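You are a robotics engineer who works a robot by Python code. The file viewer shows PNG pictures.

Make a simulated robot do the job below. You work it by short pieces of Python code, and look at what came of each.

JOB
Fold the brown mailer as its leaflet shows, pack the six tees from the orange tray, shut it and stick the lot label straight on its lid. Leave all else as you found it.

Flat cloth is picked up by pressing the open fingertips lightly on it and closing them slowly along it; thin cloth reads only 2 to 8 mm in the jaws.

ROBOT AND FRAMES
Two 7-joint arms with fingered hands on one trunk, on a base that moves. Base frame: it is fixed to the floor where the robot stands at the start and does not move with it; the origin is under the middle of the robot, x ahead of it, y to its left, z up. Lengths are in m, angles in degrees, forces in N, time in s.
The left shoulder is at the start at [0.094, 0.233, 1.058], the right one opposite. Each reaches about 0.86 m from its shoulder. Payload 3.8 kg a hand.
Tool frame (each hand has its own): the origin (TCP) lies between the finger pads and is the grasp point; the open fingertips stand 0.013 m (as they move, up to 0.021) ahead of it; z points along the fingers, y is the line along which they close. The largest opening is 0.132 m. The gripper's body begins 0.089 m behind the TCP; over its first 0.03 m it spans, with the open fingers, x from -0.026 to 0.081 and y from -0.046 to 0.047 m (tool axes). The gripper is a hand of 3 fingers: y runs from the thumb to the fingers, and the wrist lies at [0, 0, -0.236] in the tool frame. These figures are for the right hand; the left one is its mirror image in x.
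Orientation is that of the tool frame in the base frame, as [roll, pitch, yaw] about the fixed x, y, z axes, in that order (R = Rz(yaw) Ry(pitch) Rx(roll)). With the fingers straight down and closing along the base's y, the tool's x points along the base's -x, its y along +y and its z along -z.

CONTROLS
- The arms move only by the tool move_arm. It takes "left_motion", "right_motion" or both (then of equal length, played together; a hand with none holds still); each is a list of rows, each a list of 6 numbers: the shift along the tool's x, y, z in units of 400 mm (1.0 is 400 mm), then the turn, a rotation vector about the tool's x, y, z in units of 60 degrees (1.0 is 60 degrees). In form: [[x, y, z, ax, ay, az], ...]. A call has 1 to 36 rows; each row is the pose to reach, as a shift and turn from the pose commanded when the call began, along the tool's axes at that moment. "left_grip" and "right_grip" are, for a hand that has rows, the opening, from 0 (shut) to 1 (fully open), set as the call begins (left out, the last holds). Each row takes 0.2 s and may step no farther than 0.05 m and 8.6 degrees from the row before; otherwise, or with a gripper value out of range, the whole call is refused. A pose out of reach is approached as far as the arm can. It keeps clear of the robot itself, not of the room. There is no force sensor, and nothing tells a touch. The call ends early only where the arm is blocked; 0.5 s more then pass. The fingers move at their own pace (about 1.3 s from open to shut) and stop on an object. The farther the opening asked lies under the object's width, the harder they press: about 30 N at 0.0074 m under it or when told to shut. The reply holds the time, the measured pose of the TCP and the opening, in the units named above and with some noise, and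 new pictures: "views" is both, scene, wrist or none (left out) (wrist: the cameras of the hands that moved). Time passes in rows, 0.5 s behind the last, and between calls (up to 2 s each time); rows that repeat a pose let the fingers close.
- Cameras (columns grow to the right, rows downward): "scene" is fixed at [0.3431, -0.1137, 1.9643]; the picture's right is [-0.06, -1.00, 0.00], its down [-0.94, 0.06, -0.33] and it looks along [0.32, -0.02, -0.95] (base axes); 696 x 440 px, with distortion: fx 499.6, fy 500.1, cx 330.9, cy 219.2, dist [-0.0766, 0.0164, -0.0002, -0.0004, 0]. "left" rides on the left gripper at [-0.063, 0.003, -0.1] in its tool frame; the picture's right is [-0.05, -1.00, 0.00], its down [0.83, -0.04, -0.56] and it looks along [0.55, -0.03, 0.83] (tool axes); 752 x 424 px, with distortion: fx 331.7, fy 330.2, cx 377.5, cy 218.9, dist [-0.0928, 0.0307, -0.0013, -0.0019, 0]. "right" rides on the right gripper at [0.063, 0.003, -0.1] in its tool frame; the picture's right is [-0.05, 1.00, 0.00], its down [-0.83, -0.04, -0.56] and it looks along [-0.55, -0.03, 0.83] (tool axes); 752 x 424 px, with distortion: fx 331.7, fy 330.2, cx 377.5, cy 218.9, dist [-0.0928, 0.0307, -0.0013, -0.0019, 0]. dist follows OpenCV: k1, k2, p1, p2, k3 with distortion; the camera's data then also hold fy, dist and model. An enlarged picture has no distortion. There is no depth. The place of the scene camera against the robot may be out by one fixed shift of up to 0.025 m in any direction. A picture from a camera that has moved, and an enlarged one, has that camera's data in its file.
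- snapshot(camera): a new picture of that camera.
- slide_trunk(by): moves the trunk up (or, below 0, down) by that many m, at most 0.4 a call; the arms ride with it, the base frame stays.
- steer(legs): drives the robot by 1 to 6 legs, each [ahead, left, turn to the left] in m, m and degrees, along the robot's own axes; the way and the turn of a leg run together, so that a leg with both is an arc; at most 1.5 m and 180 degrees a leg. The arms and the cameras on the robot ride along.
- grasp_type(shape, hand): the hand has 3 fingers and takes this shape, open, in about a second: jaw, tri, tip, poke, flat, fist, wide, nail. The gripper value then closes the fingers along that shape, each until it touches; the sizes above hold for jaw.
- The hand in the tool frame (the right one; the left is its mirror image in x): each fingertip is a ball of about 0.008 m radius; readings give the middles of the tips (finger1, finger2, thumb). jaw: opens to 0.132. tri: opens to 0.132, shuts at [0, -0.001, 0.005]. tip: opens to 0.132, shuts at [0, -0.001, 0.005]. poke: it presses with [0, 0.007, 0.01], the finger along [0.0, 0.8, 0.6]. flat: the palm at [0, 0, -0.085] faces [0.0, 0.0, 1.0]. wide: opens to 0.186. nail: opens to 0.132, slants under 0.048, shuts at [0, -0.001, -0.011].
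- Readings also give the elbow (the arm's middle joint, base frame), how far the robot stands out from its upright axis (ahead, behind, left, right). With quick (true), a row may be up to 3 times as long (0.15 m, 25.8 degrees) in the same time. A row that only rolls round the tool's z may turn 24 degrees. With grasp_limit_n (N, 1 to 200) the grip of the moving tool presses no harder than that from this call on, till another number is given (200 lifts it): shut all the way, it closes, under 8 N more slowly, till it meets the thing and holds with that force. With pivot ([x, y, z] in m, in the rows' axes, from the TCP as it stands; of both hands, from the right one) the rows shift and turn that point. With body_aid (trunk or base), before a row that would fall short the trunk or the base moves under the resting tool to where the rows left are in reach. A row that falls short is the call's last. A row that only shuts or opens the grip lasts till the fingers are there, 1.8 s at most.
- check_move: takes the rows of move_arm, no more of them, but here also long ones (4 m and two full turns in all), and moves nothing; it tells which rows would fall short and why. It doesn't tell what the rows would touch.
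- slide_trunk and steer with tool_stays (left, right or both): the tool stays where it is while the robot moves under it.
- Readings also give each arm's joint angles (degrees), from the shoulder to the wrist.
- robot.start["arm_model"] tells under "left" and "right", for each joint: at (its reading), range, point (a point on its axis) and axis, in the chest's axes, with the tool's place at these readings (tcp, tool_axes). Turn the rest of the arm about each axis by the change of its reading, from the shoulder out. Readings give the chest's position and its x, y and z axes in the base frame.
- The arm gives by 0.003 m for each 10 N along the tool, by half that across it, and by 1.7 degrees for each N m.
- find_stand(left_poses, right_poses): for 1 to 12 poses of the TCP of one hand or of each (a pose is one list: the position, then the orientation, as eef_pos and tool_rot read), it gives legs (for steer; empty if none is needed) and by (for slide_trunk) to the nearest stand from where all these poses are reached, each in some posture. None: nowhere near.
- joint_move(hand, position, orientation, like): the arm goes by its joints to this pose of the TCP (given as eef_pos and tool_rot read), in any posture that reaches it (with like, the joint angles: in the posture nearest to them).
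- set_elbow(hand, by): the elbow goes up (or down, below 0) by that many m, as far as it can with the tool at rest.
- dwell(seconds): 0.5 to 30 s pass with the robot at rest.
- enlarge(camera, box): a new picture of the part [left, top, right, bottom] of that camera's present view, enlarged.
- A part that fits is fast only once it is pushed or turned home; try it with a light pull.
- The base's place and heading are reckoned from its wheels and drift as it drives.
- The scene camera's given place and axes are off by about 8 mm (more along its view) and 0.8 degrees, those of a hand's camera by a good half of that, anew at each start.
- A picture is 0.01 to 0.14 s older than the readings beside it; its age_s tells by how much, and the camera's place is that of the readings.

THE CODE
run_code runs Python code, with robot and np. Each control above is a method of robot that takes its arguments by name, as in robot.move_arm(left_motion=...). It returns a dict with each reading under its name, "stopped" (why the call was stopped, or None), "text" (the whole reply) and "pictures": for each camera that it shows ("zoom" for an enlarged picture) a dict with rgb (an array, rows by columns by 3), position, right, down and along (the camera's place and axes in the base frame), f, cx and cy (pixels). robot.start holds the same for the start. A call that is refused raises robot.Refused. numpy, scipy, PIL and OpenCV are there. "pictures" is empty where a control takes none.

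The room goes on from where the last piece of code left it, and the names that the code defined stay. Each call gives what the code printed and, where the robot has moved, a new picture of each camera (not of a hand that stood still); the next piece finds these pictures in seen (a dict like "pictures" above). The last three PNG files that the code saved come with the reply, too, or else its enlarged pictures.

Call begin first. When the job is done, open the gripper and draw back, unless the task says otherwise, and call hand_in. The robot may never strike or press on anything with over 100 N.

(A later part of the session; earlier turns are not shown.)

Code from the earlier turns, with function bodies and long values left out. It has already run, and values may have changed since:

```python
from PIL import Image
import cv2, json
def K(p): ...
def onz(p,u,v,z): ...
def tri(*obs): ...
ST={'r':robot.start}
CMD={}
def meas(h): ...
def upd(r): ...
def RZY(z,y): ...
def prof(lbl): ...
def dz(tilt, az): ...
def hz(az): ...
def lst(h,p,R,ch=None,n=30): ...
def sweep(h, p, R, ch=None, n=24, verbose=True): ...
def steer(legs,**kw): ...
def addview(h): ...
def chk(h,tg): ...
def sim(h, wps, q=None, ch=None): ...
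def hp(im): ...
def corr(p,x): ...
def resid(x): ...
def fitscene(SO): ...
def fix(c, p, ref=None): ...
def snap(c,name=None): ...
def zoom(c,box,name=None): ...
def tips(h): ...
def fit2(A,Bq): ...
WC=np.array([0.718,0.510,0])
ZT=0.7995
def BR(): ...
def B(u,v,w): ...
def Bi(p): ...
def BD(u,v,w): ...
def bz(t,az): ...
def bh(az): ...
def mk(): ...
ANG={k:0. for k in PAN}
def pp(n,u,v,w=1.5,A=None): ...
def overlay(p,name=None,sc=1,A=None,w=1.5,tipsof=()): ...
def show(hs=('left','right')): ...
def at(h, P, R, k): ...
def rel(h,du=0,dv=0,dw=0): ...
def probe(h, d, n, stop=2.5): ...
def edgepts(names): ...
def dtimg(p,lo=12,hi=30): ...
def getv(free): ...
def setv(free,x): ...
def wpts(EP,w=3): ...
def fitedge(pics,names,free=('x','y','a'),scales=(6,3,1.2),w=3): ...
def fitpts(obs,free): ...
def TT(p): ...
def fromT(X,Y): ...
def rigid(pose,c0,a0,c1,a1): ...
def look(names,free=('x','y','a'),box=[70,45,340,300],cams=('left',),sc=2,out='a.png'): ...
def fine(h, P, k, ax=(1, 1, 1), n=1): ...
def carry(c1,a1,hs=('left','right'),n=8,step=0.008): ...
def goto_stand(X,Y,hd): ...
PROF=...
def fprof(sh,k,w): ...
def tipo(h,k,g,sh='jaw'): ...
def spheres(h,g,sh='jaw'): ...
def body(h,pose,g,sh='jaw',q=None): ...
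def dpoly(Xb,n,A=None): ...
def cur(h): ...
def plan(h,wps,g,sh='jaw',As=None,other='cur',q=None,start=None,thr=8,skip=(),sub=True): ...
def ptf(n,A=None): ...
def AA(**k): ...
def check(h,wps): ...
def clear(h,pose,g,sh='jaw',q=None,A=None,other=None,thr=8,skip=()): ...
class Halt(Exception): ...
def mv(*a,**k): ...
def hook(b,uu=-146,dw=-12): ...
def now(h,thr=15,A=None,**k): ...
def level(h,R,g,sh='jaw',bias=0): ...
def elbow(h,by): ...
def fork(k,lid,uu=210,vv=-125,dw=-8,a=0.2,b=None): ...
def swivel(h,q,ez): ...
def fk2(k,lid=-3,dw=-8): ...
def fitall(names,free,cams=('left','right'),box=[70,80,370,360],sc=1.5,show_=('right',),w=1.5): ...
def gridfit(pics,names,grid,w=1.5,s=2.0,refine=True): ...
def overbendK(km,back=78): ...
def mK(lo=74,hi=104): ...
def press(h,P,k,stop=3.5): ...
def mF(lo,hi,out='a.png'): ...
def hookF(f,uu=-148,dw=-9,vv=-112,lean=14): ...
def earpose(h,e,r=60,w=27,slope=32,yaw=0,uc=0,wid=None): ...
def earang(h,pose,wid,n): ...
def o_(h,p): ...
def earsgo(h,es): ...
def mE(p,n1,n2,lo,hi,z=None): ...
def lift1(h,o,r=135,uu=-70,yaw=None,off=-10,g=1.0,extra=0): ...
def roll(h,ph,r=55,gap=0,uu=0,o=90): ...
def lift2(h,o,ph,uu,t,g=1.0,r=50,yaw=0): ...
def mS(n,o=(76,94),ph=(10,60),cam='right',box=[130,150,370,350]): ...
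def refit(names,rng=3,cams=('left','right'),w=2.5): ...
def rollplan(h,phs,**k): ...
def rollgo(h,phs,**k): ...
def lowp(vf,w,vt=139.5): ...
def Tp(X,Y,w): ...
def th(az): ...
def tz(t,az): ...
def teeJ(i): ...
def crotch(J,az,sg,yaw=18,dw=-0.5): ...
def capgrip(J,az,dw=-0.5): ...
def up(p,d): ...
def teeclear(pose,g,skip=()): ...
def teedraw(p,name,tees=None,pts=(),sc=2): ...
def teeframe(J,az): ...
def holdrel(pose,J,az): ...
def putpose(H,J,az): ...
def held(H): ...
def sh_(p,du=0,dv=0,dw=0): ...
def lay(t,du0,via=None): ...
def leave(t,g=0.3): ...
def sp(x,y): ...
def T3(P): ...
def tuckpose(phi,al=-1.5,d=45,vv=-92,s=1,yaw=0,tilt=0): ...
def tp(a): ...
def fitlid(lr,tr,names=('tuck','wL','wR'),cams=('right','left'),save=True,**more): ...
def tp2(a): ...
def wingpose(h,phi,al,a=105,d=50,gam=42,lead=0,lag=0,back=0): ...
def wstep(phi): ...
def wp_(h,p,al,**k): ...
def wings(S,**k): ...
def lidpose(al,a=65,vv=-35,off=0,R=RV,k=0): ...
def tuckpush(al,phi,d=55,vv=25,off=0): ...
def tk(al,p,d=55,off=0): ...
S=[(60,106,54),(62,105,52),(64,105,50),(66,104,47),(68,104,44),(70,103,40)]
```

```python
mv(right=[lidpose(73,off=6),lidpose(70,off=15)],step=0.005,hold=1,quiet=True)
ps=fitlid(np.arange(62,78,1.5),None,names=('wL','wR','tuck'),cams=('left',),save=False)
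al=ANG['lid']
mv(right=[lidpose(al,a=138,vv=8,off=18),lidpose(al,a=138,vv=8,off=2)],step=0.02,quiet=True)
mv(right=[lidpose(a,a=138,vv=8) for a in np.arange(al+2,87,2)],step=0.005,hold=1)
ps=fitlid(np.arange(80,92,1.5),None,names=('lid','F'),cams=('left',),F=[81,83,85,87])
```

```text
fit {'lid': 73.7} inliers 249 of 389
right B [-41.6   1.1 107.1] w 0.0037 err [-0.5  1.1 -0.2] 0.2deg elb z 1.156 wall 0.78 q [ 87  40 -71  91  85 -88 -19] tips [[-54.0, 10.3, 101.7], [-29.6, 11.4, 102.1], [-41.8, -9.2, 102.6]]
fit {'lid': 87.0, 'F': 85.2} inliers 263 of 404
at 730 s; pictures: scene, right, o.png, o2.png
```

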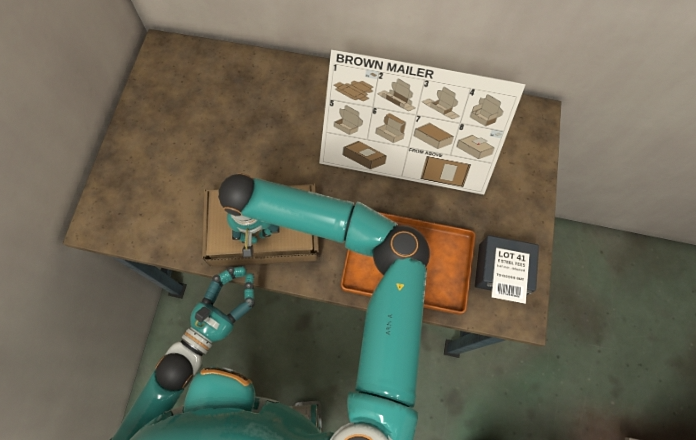

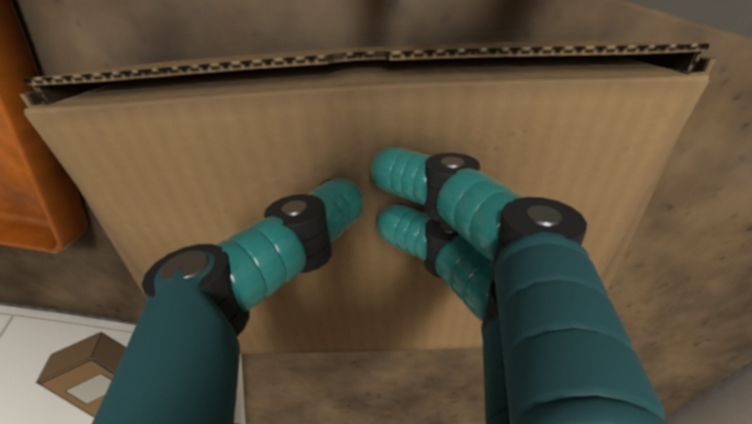

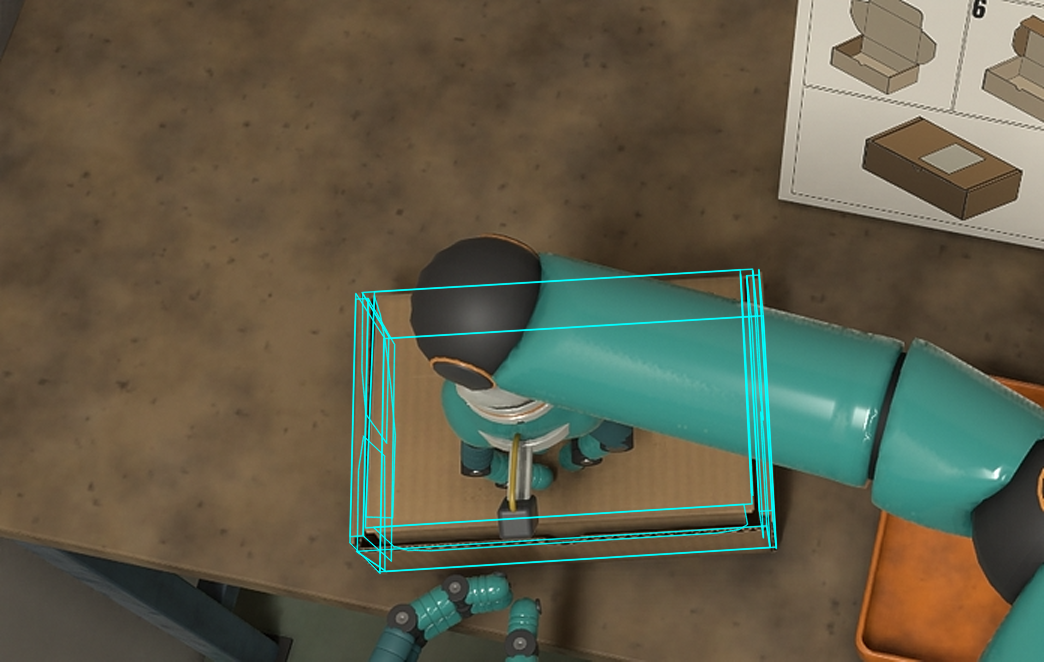

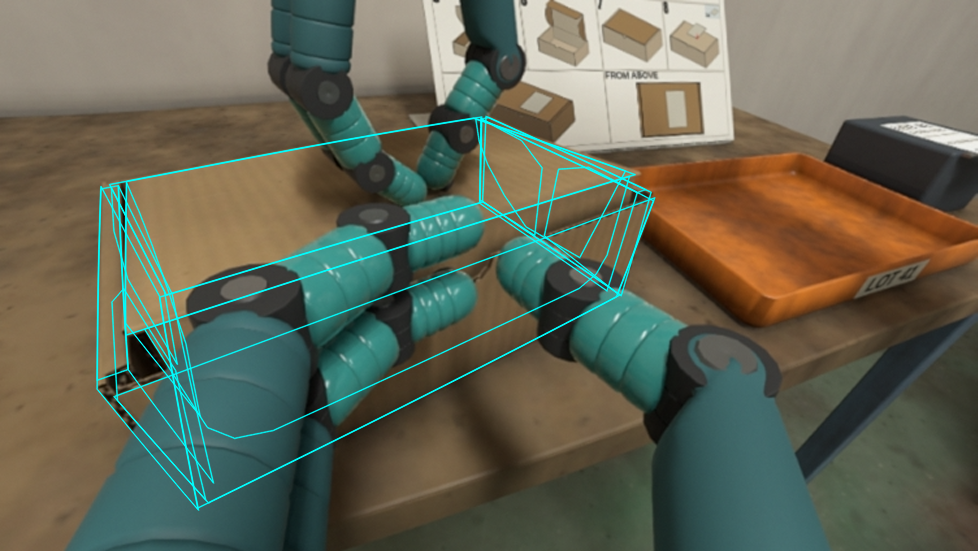

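```python
for i in range(6):
    mv(right=[rel('right',0,0,-2.3)],hold=1,quiet=True)
    p,R=meas('right');print(i,'err',np.round((p-CMD['right'][0])*1000,1),'tips w',Bi(tips('right'))[:,2])
    if (p-CMD['right'][0])[2]>0.0022: break
ps=fitlid(np.arange(86,95,1.),None,names=('lid','F'),cams=('left',),F=[81,83,85,87])
```

```text
0 err [-0.7  1.2  0.5] tips w [100.1 100.5 101. ]
1 err [-1.7  1.4  0.1] tips w [97.4 97.8 98.3]
2 err [-0.6  0.8  0.3] tips w [95.6 95.7 96.2]
3 err [-0.6  1.8  1.4] tips w [94.4 94.5 95. ]
4 err [0.3 1.  1.2] tips w [91.9 92.  92.5]
5 err [-0.5  1.2  0.2] tips w [88.4 88.7 89.2]
fit {'lid': 92.6, 'F': 85.5} inliers 264 of 416
at 734 s; pictures: scene, right, o.png, o2.png
```

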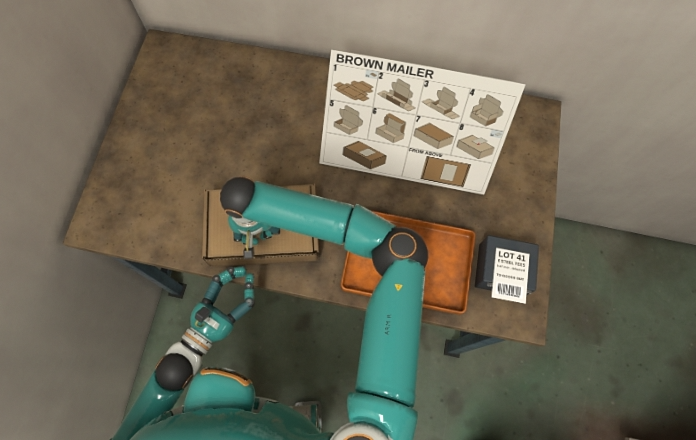

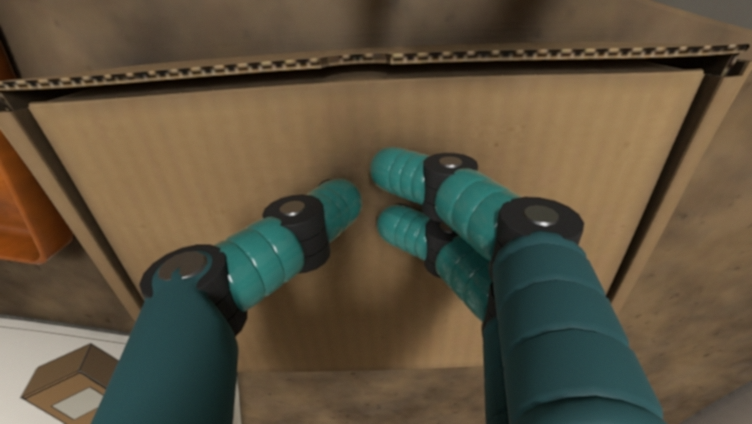

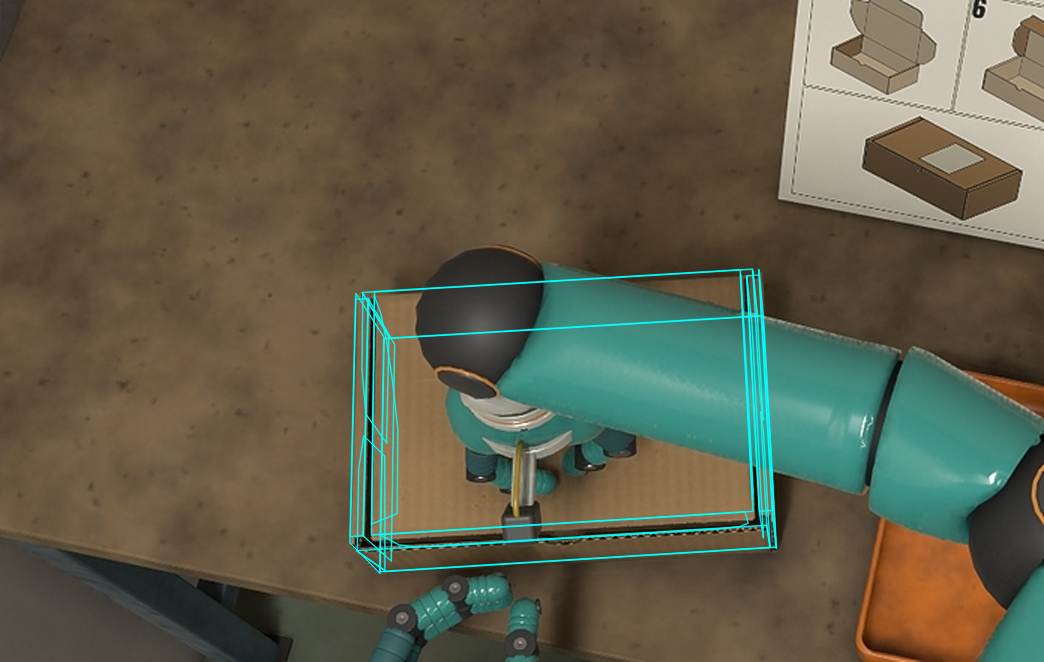

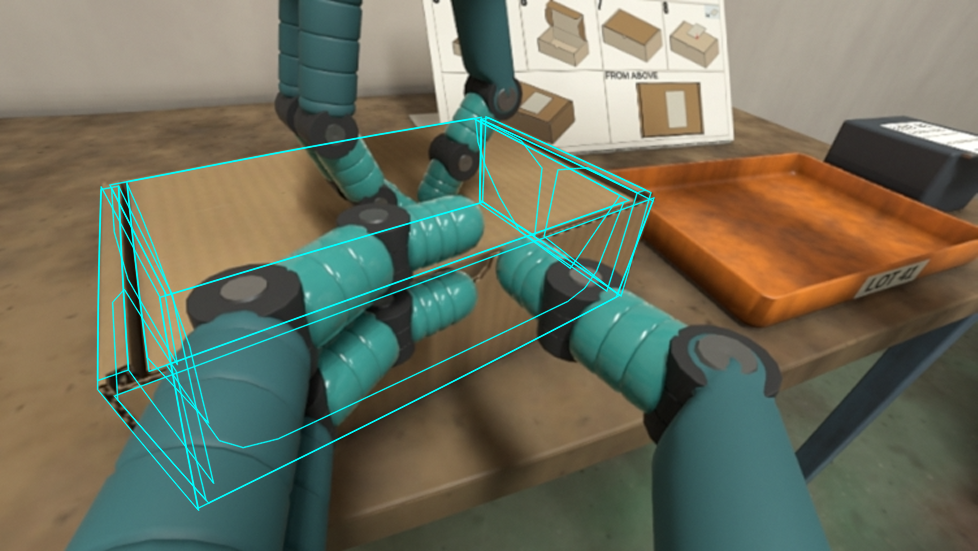

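```python
mv(right=[rel('right',0,0,15),rel('right',-10,0,110)],step=0.015,hold=1)
upd(robot.dwell(seconds=3))
ANG['tuck']=88
ps=fitlid(np.arange(86,95,1.),None,names=('lid','F','sL','sR'),cams=('right','left'),F=[83,85,87],K=[87,89,91])
```

```text
right B [-50.9   2.2 203. ] w 0.0051 err [ 0.2  2.2 -0.5] 0.2deg elb z 1.204 wall 0.78 q [ 95  44 -66  93  93 -96 -17] tips [[-63.0, 12.3, 197.8], [-39.0, 12.5, 198.0], [-51.2, -9.9, 198.8]]
fit {'lid': 87.8, 'F': 86.6, 'K': 92.9} inliers 601 of 910
at 739 s; pictures: scene, right, o.png, o2.png, o3.png
```

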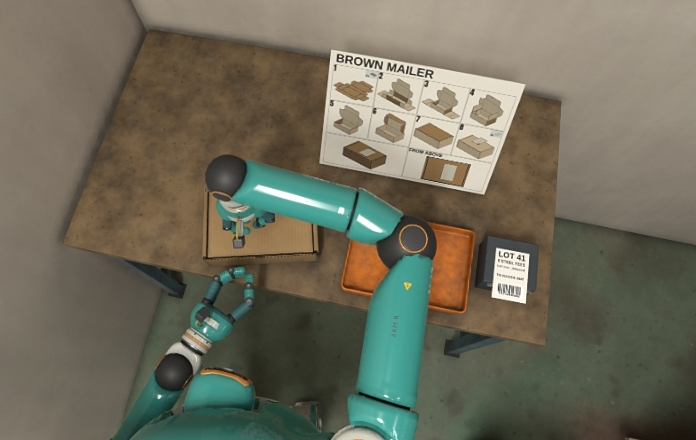

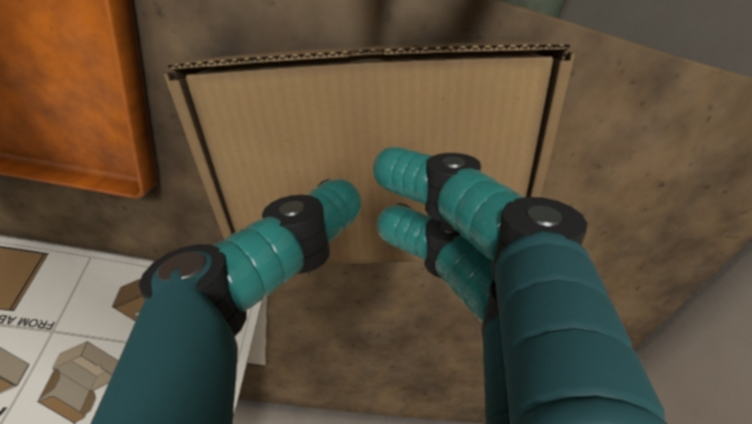

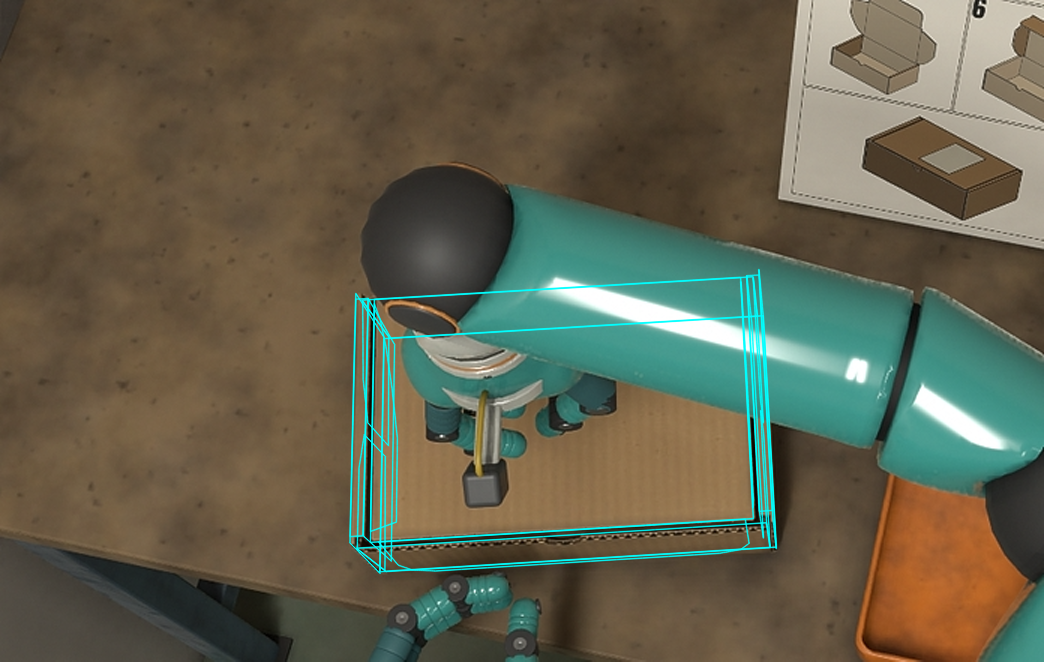

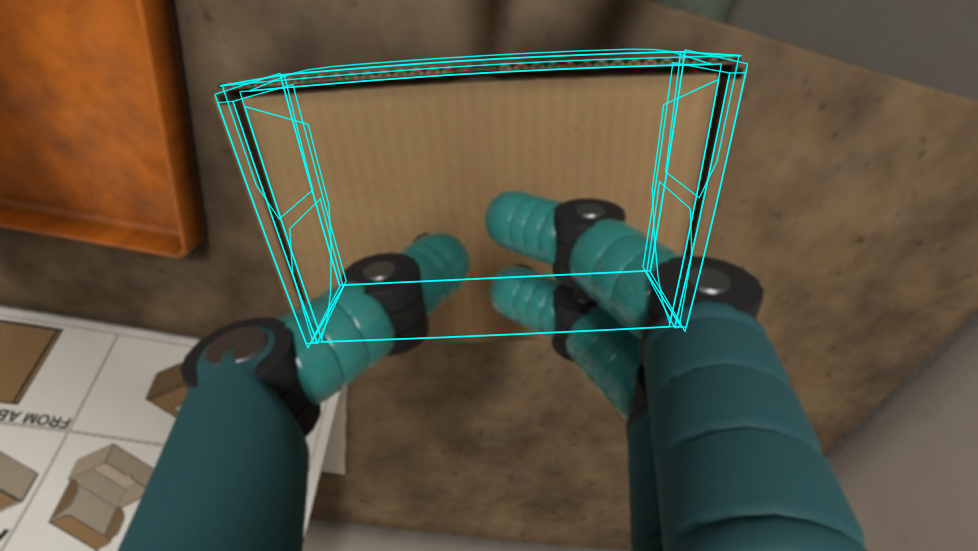

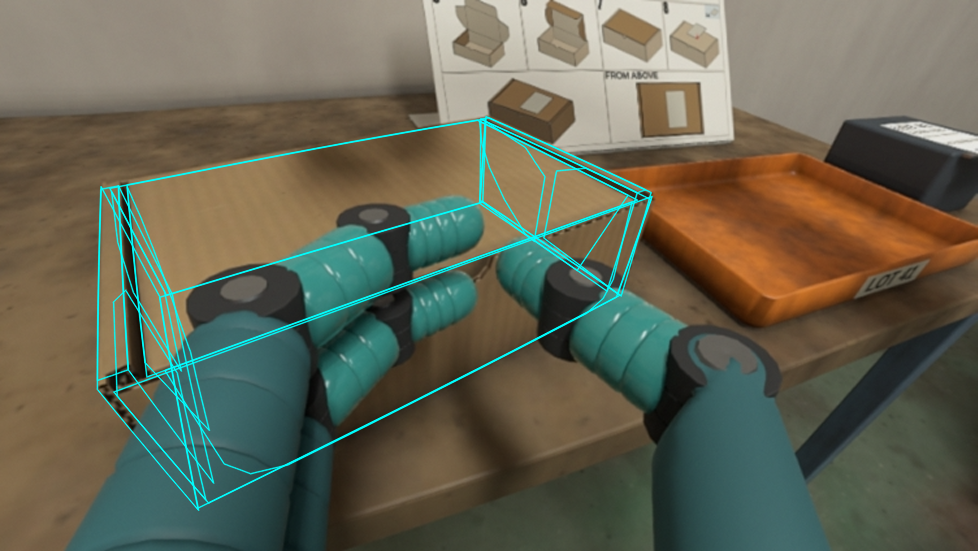

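```python
ANG.update(K=89.5,lid=92,F=85,tuck=90)
z1=zoom('scene',[400,135,495,195]);Image.fromarray(np.asarray(z1['rgb']).astype('uint8')).resize((1392,880),Image.BICUBIC).save('o.png')
z2=zoom('scene',[325,125,410,179]);Image.fromarray(np.asarray(z2['rgb']).astype('uint8')).save('o2.png')
z3=zoom('scene',[440,115,515,162]);Image.fromarray(np.asarray(z3['rgb']).astype('uint8')).save('o3.png')
print(z1['rgb'].shape)
```

```text
(441, 696, 3)
at 739 s; pictures: o.png, o2.png, o3.png
```

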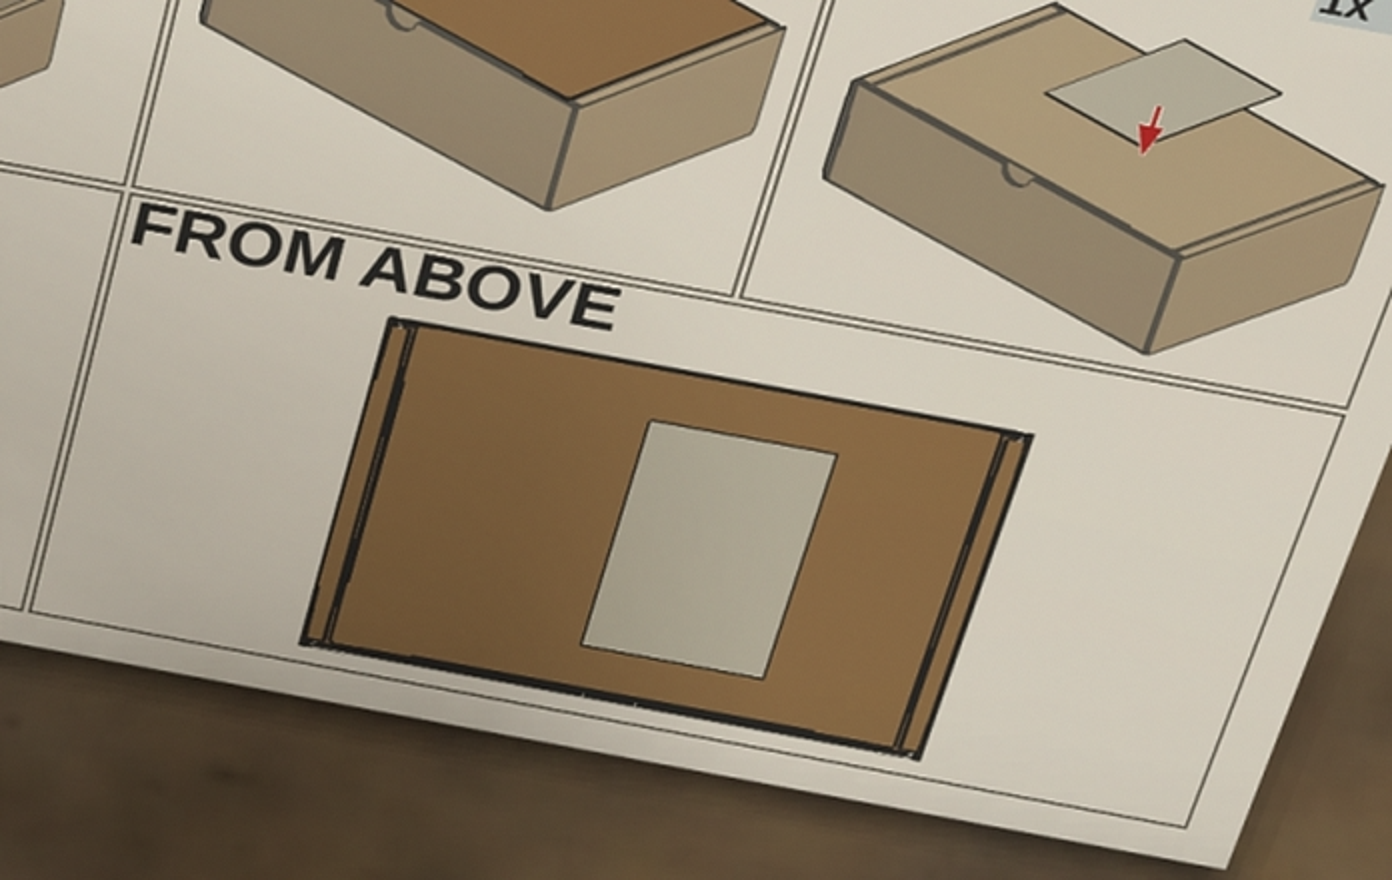

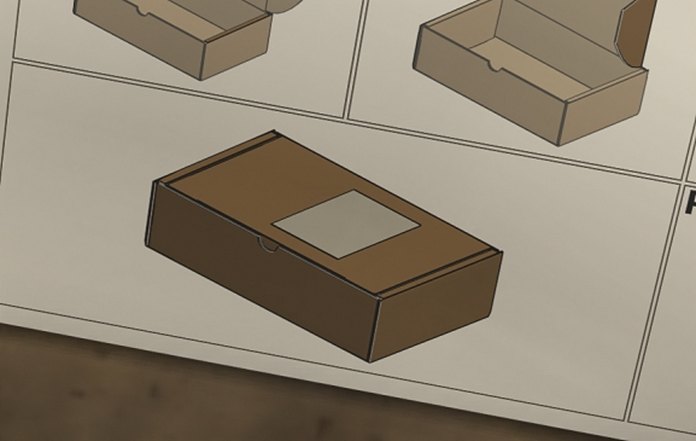

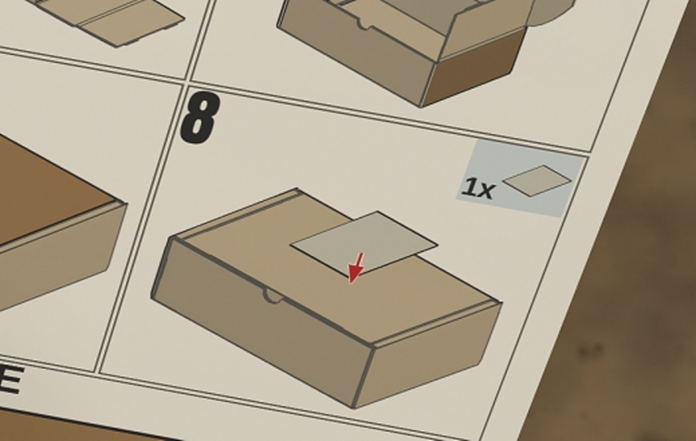

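```python
src=np.float32([(390,318),(1033,435),(920,760),(300,645)]);dst=np.float32([(83.5,131.5),(83.5,-131.5),(-83.5,-131.5),(-83.5,131.5)])
Hm=cv2.getPerspectiveTransform(src,dst)
L=cv2.perspectiveTransform(np.float32([[(650,420),(838,454),(765,679),(581,645)]]),Hm)[0];print(L,L.mean(0))
src=np.float32([(275,130),(503,251),(380,298),(154,181)])
Hm=cv2.getPerspectiveTransform(src,dst)
L=cv2.perspectiveTransform(np.float32([[(354,189),(421,225),(339,259),(272,224)]]),Hm)[0];print(L,L.mean(0))
```

```text
[[ 57.7536  18.2452]
 [ 57.9017 -58.9731]
 [-57.463  -59.2397]
 [-57.4784  18.2965]] [  0.1785 -20.4178]
[[ 58.9622  21.0047]
 [ 58.1245 -57.3971]
 [-56.3589 -59.7179]
 [-56.0924  18.6886]] [  1.1589 -19.3554]
at 739 s; pictures: none, as the robot has not moved
```

```python
def labR(tilt,az=0): # z toward +X(T), tilted down; fingers above, thumb below
    z=tz(90-tilt,az);return RZY(z,[0,0,1])
v1=(Tp(90,-780,230),RZY(tz(10,0),th(50)))
v2=(Tp(40,-1000,190),RZY(tz(35,0),th(10)))
v3=(Tp(5,-1056,120),labR(35))
q=plan('right',[v1,v2,v3],0.3,thr=25)
check('right',[v1,v2,v3])
```

```text
0 ok [ 79  98 -58 125  96 -85  16] ez 1.26 wall 1.04 {}
1 IK FAILS [ 65 145 -90 137  74 -23  33] ez 1.36 wall 1.05 {}
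2 IK FAILS [  81  145 -136  131  -65  -22  154] ez 1.30 wall 1.08 {}
every row is in reach
right fingertips at the last pose, as now bent (base frame): [[0.457, -0.5, 0.923], [0.451, -0.523, 0.923], [0.441, -0.508, 0.905]]
at 739 s; pictures: scene
```

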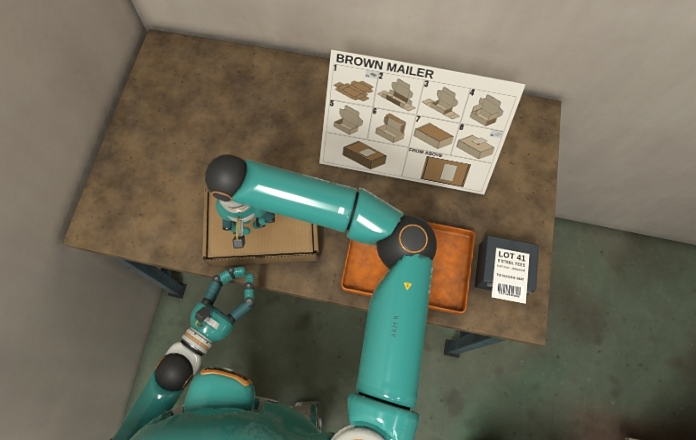

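```python
for nm,w in (('view',v3),('grasp',(Tp(68,-1056,80),labR(25))),('place',(B(-50,-20,104),RZY(bz(50,0),[0,0,1])))):
    print(nm);sweep('right',*w)
```

```text
view
[-20.  14.  64. 132.  61. -72. -19.] [ 0.0631 -0.288   0.905 ] mg 12 wall 0.94
[-48.  34.  48. 131.  61. -40.   3.] [-0.0264 -0.3641  1.0452] mg 13 wall 1.04
[ -58.   44.   43.  130. -127.   27. -163.] [-0.0292 -0.3941  1.1116] mg 8 wall 1.07
[-63.  49.  42. 130.  45. -21.  29.] [-0.0231 -0.4086  1.1466] mg 3 wall 1.08
[ -64.   50.   41.  130. -138.   20. -147.] [-0.0208 -0.4119  1.1549] mg 2 wall 1.08
[  80.  145. -136.  131.  -65.  -23.  154.] [ 0.0896 -0.4347  1.3019] mg 2 wall 1.08
[  43.  132. -113.  132.  -68.  -43.  170.] [ 0.1886 -0.4472  1.346 ] mg 2 wall 1.06
grasp
[-20.  16.  51. 120.  59. -48. -24.] [ 0.0691 -0.2931  0.9039] mg 24 wall 0.95
[-42.  41.  32. 119.  40. -19.  18.] [ 0.0131 -0.3967  1.0328] mg 24 wall 1.06
[-44.  46.  30. 119.  28. -15.  34.] [ 0.0149 -0.4116  1.0558] mg 22 wall 1.07
[ -45.   48.   29.  119. -159.   14. -138.] [ 0.0165 -0.4177  1.0656] mg 5 wall 1.08
[-47.  50.  28. 119.  14. -14.  50.] [ 0.0184 -0.4231  1.0744] mg 19 wall 1.08
[-49.  54.  26. 119.  -7. -13.  75.] [ 0.0258 -0.4372  1.0986] mg 17 wall 1.10
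[-51.  58.  24. 119. 158.  15. -87.] [ 0.0333 -0.4469  1.1166] mg 6 wall 1.10
[-52.  58.  24. 119. -23. -15.  94.] [ 0.0337 -0.4474  1.1175] mg 14 wall 1.10
[  78.  118. -145.  119.  -65.  -54.  165.] [ 0.2236 -0.4849  1.2688] mg 2 wall 1.09
[  57.  115. -126.  120.  -63.  -57.  167.] [ 0.2388 -0.4846  1.2723] mg 5 wall 1.09
[  43.  115. -112.  121.  -62.  -59.  168.] [ 0.2453 -0.4842  1.2735] mg 4 wall 1.08
[ 15. 115. -85. 121. -60. -61. 169.] [ 0.2553 -0.483   1.2754] mg 3 wall 1.08
[-10. 115. -61. 121. -58. -62. 170.] [ 0.2647 -0.481   1.2764] mg 2 wall 1.08
place
[ 21.  -4. -23. 126. -25. -92.  22.] [ 0.3001 -0.129   0.8595] mg 18 wall 0.73
[ 28.   9. -31. 126. -17. -97.  37.] [ 0.3449 -0.1907  0.8699] mg 18 wall 0.77
[ 16. -18. -17. 125. -31. -84.   8.] [ 0.2607 -0.0611  0.8708] mg 5 wall 0.67
[  34.   18.  -37.  126.  -10. -100.   49.] [ 0.383  -0.2329  0.8928] mg 15 wall 0.81
[  44.   30.  -48.  127.   -0. -102.   66.] [ 0.4355 -0.2776  0.9433] mg 13 wall 0.83
[  53.   37.  -58.  127.    7. -101.   79.] [ 0.4701 -0.2969  0.9902] mg 14 wall 0.84
[ 72.  45. -78. 128.  18. -96. 100.] [ 0.5191 -0.3018  1.0848] mg 16 wall 0.84
[  73.   45.  -78.  128. -162.   96.  -80.] [ 0.5193 -0.3017  1.0853] mg 2 wall 0.84
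[ 86.  46. -93. 128.  24. -91. 113.] [ 0.5405 -0.2849  1.1496] mg 16 wall 0.81
[ 106.   41. -113.  127.   30.  -82.  131.] [ 0.5533 -0.2358  1.2355] mg 17 wall 0.76
[ 109.   40. -116.  127. -149.   80.  -46.] [ 0.5531 -0.2244  1.2493] mg 15 wall 0.75
[ 118.   34. -126.  127.   33.  -74.  144.] [ 0.5481 -0.1845  1.288 ] mg 17 wall 0.71
at 739 s; pictures: none, as the robot has not moved
```

```python
RP=RZY(bz(38,-65),bh(25))
wl=[(sh_(CMD['left'],10,90,50)[0],RZY(bz(70,-40),bh(50))),(B(-20,170,190),RP)]
plan('left',wl,0.03,thr=25)
wr=[(Tp(100,-720,230),RZY(tz(0,0),th(70)))]
plan('right',wr,0.3,thr=25)
mv(right=wr,rg=0.3)
mv(left=wl)
r=goto_stand(-0.54,-0.65,3);show()
print(TT(ST['r']['robot x, y, heading'][:2]+[0]))
```

```text
0 ok [ 17  34 -24 141  26 -55 103] ez 0.90 wall 0.16 {}
1 ok [ 59  49 -29 104  81 -78  75] ez 1.06 wall 0.08 {'WALL:elbow': -7, 'WALL:fore': 16}
0 ok [ 84  82 -59 112 101 -95  -1] ez 1.24 wall 0.99 {}
right B [ -94.9 -223.8  227.1] w 0.0394 err [ 0.3  0.9 -2.9] 0.4deg elb z 1.236 wall 0.99 q [ 84  82 -60 112 101 -94  -1] tips [[-89.4, -194.6, 222.4], [-69.3, -207.8, 222.9], [-111.8, -247.3, 223.0]]
left B [-23.2 169.8 189.5] w 0.0051 err [-3.2 -0.2 -0.5] 0.3deg elb z 1.055 wall 0.08 q [ 58  48 -28 104  81 -79  74] tips [[-9.5, 161.9, 192.1], [-17.4, 180.3, 178.4], [-32.0, 162.9, 185.5]]
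[[-0.16483994363397167, -0.031145627923499272, 0]]
left B [-183.9  130.2  189.1] w 0.0051 err [0. 0. 0.] 0.0deg elb z 1.056 wall 0.16 q [ 58  49 -28 104  80 -79  75] tips [[-170.1, 122.2, 191.7], [-178.1, 140.6, 178.0], [-192.7, 123.2, 185.1]]
right B [-256.2 -265.3  227.7] w 0.0394 err [0. 0. 0.] 0.0deg elb z 1.236 wall 1.07 q [ 84  82 -60 112 101 -94  -1] tips [[-250.6, -236.1, 223.0], [-230.6, -249.3, 223.5], [-273.2, -288.8, 223.6]]
left B [-183.9  130.2  189.1] w 0.0051 err [0. 0. 0.] 0.0deg elb z 1.056 wall 0.16 q [ 58  49 -28 104  80 -79  75] tips [[-170.1, 122.2, 191.7], [-178.1, 140.6, 178.0], [-192.7, 123.2, 185.1]]
right B [-256.2 -265.3  227.7] w 0.0394 err [0. 0. 0.] 0.0deg elb z 1.236 wall 1.07 q [ 84  82 -60 112 101 -94  -1] tips [[-250.6, -236.1, 223.0], [-230.6, -249.3, 223.5], [-273.2, -288.8, 223.6]]
[-0.534 -0.653]
at 745 s; pictures: scene, right, left
```

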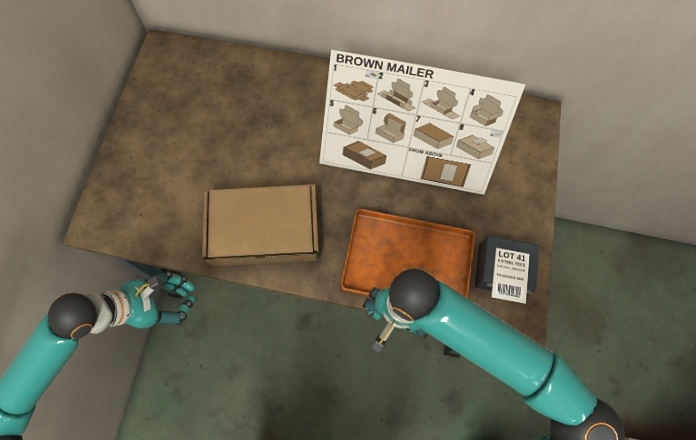

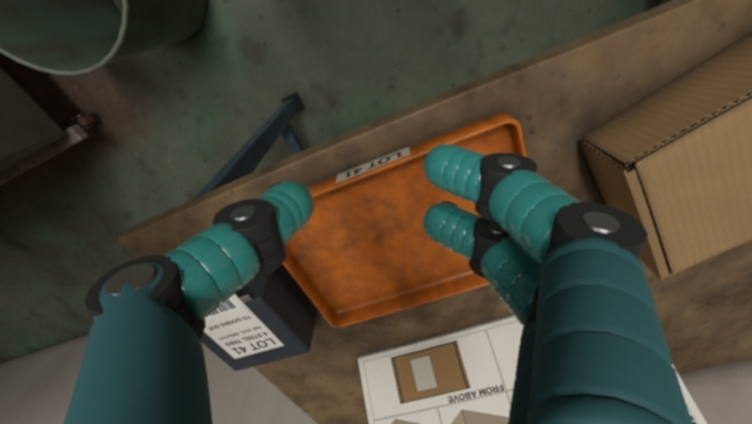

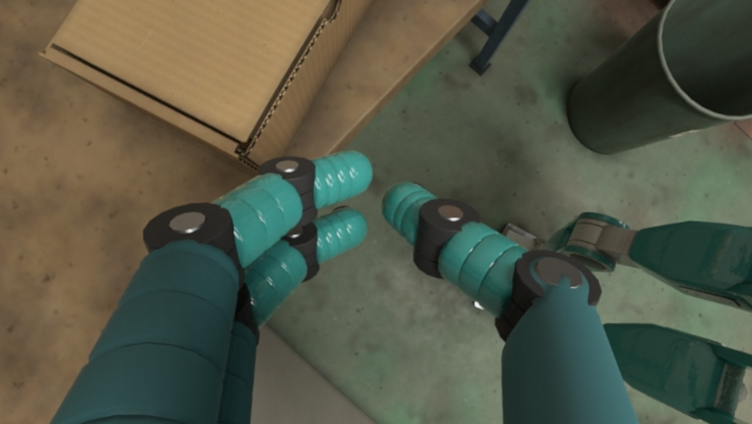

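```python
elbow('left',-0.09)
pr=snap('right')
print('castor',T3(onz(pr,88,122,0)),'bin foot',T3(onz(pr,170,30,0)))
zB=zoom('scene',[190,175,335,267]);Image.fromarray(np.asarray(zB['rgb']).astype('uint8')).resize((1392,882),Image.BICUBIC).save('o.png')
zl_=zoom('scene',[455,228,575,312],'o2.png')
v1=(Tp(-20,-900,230),RZY(tz(25,0),th(30)))
v3=(Tp(5,-1056,120),labR(35))
qs=swivel('right',ST['r']['right_joint angles'],1.12)
q=plan('right',[v1,v3],0.3,thr=25)
sweep('right',*v3);sweep('right',Tp(68,-1056,80),labR(25));
```

```text
left B [-184.7  129.6  188.2] w 0.0051 err [-0.8 -0.5 -0.9] 0.0deg elb z 0.968 wall 0.26 q [  51   23   -3  104   60 -105   65] tips [[-170.9, 121.7, 190.8], [-178.9, 140.1, 177.1], [-193.5, 122.7, 184.2]]
castor [ -209.  -1837.   -799.5] bin foot [ -308.  -1365.   -799.5]
0 ok [ 74 107 -59 130  83 -71  34] ez 1.28 wall 1.14 {}
1 ok [  66  118 -104  127  -17  -34  128] ez 1.28 wall 1.16 {}
[  5.  18.  48. 126.  33. -80.  -9.] [ 0.0567 -0.3384  0.8689] mg 18 wall 0.99
[-10.  36.  36. 126.  37. -65.  12.] [-0.0121 -0.425   0.9291] mg 18 wall 1.09
[ -20.   52.   29.  125. -145.   53. -149.] [-0.0366 -0.4831  1.005 ] mg 19 wall 1.16
[-23.  56.  27. 125.  34. -50.  37.] [-0.0385 -0.4967  1.0299] mg 19 wall 1.17
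[-40.  80.  24. 124.  19. -37.  74.] [-0.0117 -0.5371  1.16  ] mg 20 wall 1.20
[ 110.  123. -143.  126.   -8.  -32.  111.] [ 0.041  -0.5263  1.2504] mg 4 wall 1.18
[ 60. 118. -99. 127. -17. -34. 130.] [ 0.0777 -0.5196  1.2865] mg 17 wall 1.16
[ 30. 118. -70. 127. -19. -36. 137.] [ 0.093  -0.5136  1.299 ] mg 17 wall 1.15
[ -2. 122. -42. 126. -23. -38. 148.] [ 0.1182 -0.5003  1.3167] mg 18 wall 1.13
[-21. 129. -28. 125. 152.  42. -19.] [ 0.1536 -0.4779  1.3351] mg 12 wall 1.10
[  5.  18.  40. 112.  33. -54. -13.] [ 0.056  -0.3349  0.8675] mg 32 wall 0.99
[-10.  44.  20. 111.  23. -37.  28.] [ 0.0005 -0.4545  0.9543] mg 33 wall 1.12
[ -12.   50.   16.  111. -161.   35. -143.] [-0.001  -0.4732  0.9772] mg 3 wall 1.14
[-14.  56.  13. 111.  14. -33.  48.] [ 0.0007 -0.4911  1.0027] mg 33 wall 1.16
[-16.  71.   3. 110.  -2. -31.  79.] [ 0.0192 -0.5257  1.072 ] mg 34 wall 1.18
[-13.  89. -14. 111. 161.  35. -66.] [ 0.065  -0.5419  1.1525] mg 3 wall 1.19
[-11.  91. -17. 111. -21. -36. 118.] [ 0.072  -0.542   1.1615] mg 33 wall 1.19
[ 23. 102. -62. 112. -30. -42. 139.] [ 0.121  -0.5338  1.2119] mg 32 wall 1.16
[ 52. 102. -95. 113. -33. -45. 144.] [ 0.1386 -0.5284  1.2256] mg 28 wall 1.15
[  95.   98. -145.  111.  -37.  -50.  155.] [ 0.1764 -0.5133  1.2493] mg 2 wall 1.13
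at 747 s; pictures: scene, o.png, o2.png
```

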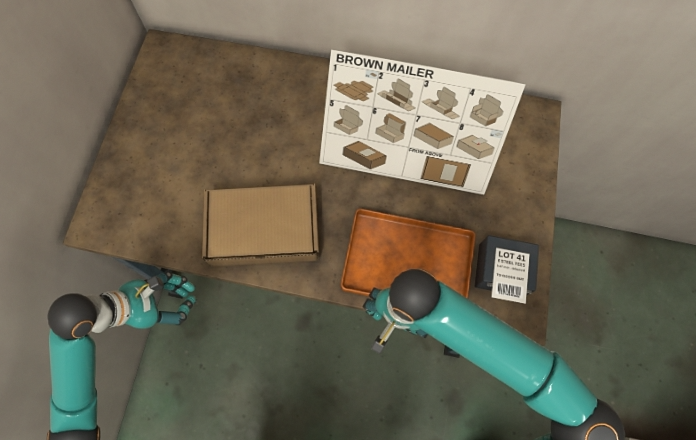

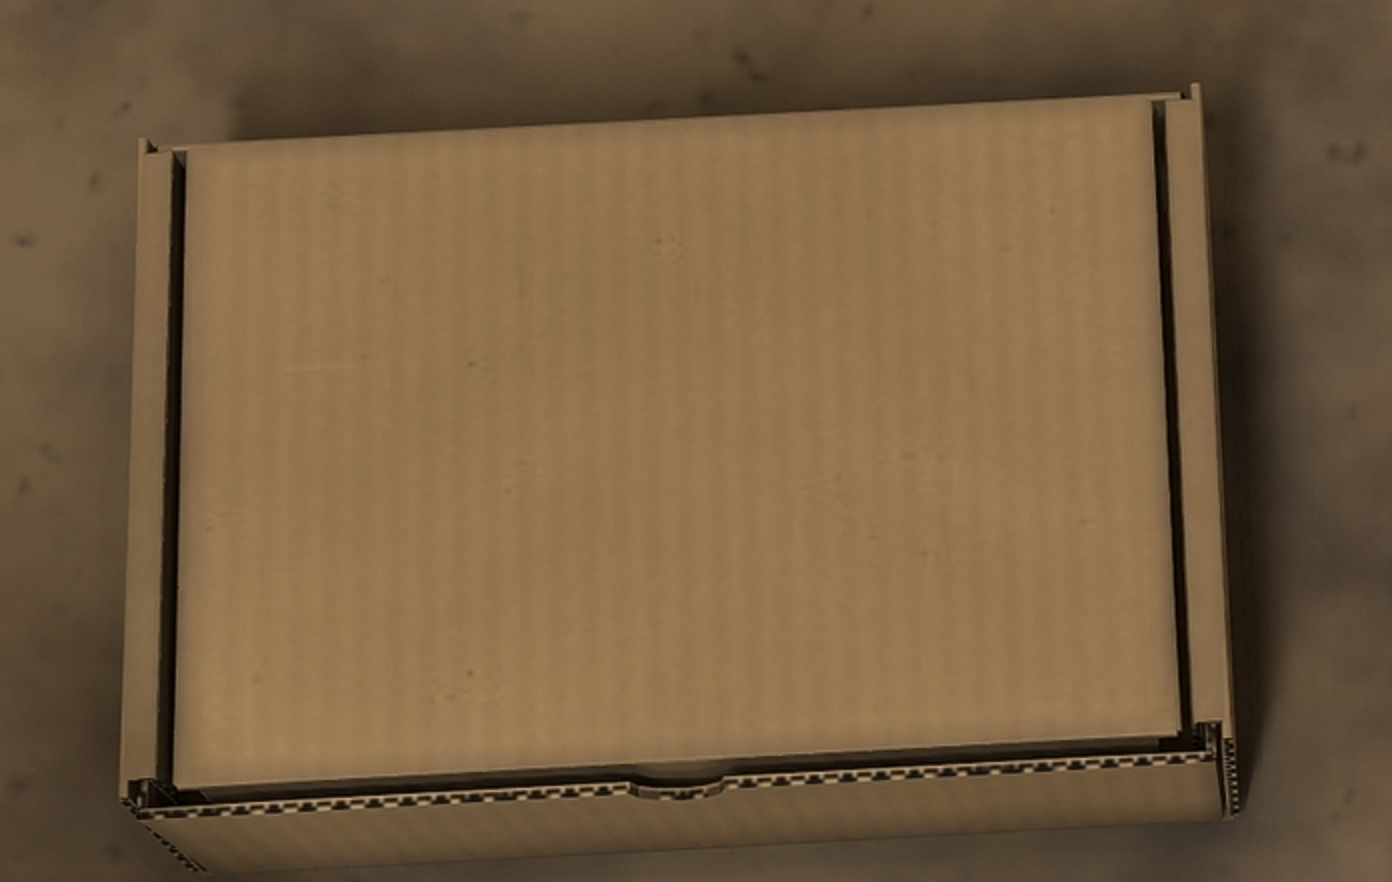

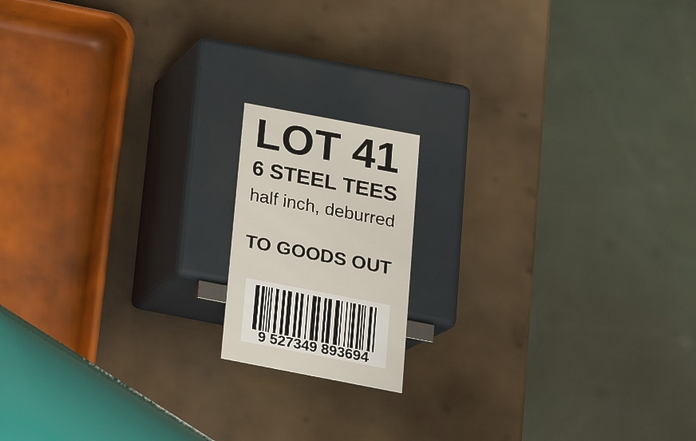

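```python
v3=(Tp(15,-1056,112),labR(30))
check('right',[v1,v3])
mv(right=[v1,v3],hold=1)
pr=snap('right');zr=zoom('right',(220,20,580,240),'o.png')
print([T3(x) for x in tips('right')])
```

```text
every row is in reach
right fingertips at the last pose, as now bent (base frame): [[0.473, -0.506, 0.933], [0.467, -0.529, 0.934], [0.442, -0.51, 0.885]]
right B [-265.6 -526.9  112.4] w 0.0398 err [-1.   0.2  0.4] 0.2deg elb z 1.273 wall 1.16 q [  58  114 -100  126  -28  -41  139] tips [[-245.4, -519.7, 133.4], [-251.7, -542.8, 134.4], [-276.2, -523.8, 85.3]]
[array([   32. , -1044. ,   133.4]), array([   32. , -1068. ,   134.4]), array([    3. , -1056. ,    85.3])]
at 751 s; pictures: scene, right, o.png
```

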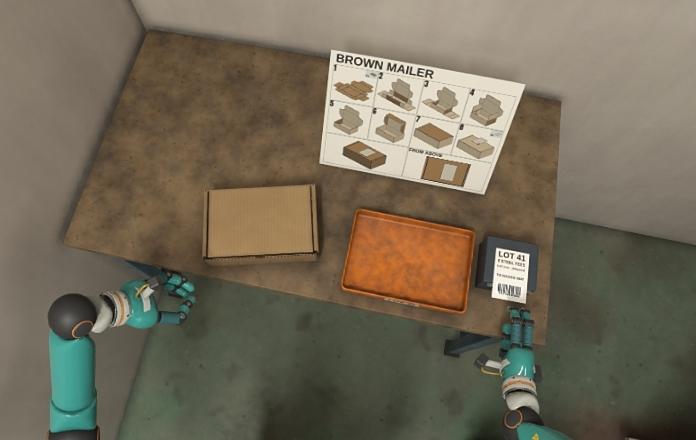

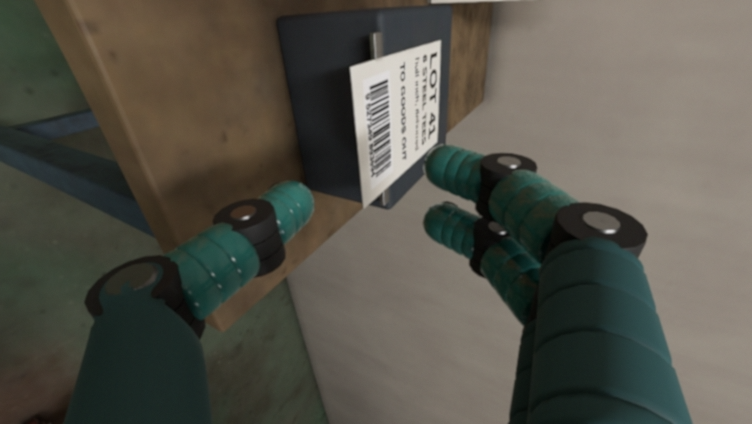

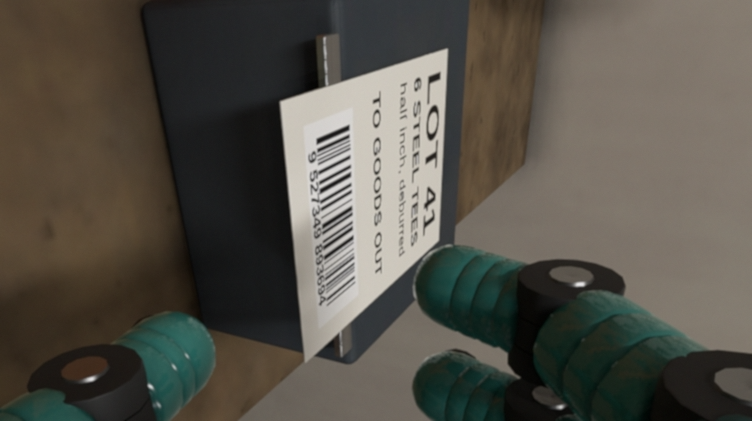

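```python
for nm,a,b in (('FL',(221,359),(280,100)),('FR',(403,393),(305,362)),('BL',(244,102),(448,48)),('barL front top',(197,297),(326,35))):
    X,e=tri((zl_,*a),(zr,*b));print(nm,T3(X),e,'| hand only on 77.5:',T3(onz(zr,*b,ZT+0.0775)),'scene only',np.round(TT(onz(zl_,*a,ZT+0.0775))*1000,1))
print(PROF['jaw'])
```

```text
FL [   59.  -1018.     80.1] [0.0008, 0.0008] | hand only on 77.5: [   62.  -1018.     77.5] scene only [   59. -1020.]
FR [   61.  -1094.     78.6] [0.0017, 0.0017] | hand only on 77.5: [   63.  -1094.     77.5] scene only [   60. -1096.]
BL [  173.  -1018.     79.2] [0.0007, 0.0007] | hand only on 77.5: [  178.  -1018.     77.5] scene only [  174. -1019.]
barL front top [   83.  -1006.     79.1] [0.0005, 0.0005] | hand only on 77.5: [   86.  -1006.     77.5] scene only [   84. -1007.]
{'f': {0: [(8, 5), (23, -7), (38, -39)], 39: [(27.5, 5), (41, -8), (50, -42)], 132: [(74, 5), (71, -12), (59, -45)]}, 't': {0: [(9, 4), (20, -13), (43, -41)], 39: [(29, 4), (39, -12), (55, -46)], 132: [(75, 4), (73, -15), (59, -46)]}}
at 751 s; pictures: none, as the robot has not moved
```

```python
RL=labR(7)
def labgrip(X,w=79.3): return (Tp(X,-1056,w)-RL@np.array([0,-0.0005,0.0045]),RL)
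wp=[labgrip(25,88),labgrip(45),labgrip(70)]
plan('right',wp,0.15,thr=20);check('right',wp)
mv(right=wp[:2],rg=0.15,step=0.015,hold=1)
mv(right=wp[2:],step=0.008,hold=1)
print([T3(x) for x in tips('right')],[np.round((x-WC[:3] if len(WC)>2 else x[:2]-WC)@np.array([[0.9646,0.264],[-0.264,0.9646]])*1000,1) for x in tips('right')] if len(WC)==2 else '')
zr=zoom('right',(220,60,580,280),'o.png')
```

```text
0 ok [  49   97 -107  115  -52  -75  156] ez 1.19 wall 1.15 {}
1 ok [  50   94 -106  111  -50  -73  156] ez 1.18 wall 1.15 {}
2 ok [  52   93 -105  107  -49  -70  157] ez 1.18 wall 1.14 {'DISP:thtip': 11, 'DISP:f2tip': 15, 'DISP:f1tip': 15, 'DISP:th': 16}
every row is in reach
right fingertips at the last pose, as now bent (base frame): [[0.513, -0.516, 0.907], [0.506, -0.54, 0.908], [0.502, -0.526, 0.851]]
right B [-239.3 -533.7   81.8] w 0.0197 err [0.6 0.  1.5] 0.2deg elb z 1.187 wall 1.14 q [  52   94 -108  111  -50  -74  157] tips [[-229.2, -523.9, 98.4], [-236.6, -547.9, 99.0], [-237.3, -534.7, 63.2]]
right B [-216.7 -539.6   80.6] w 0.0197 err [-0.9  0.6  0.3] 0.1deg elb z 1.182 wall 1.14 q [  53   93 -106  107  -49  -71  157] tips [[-206.5, -529.8, 97.2], [-214.0, -553.8, 97.7], [-214.7, -540.5, 62.0]]
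[array([   72. , -1044. ,    97.2]), array([   71. , -1069. ,    97.7]), array([   67., -1056.,    62.])]
at 753 s; pictures: scene, right, o.png
```

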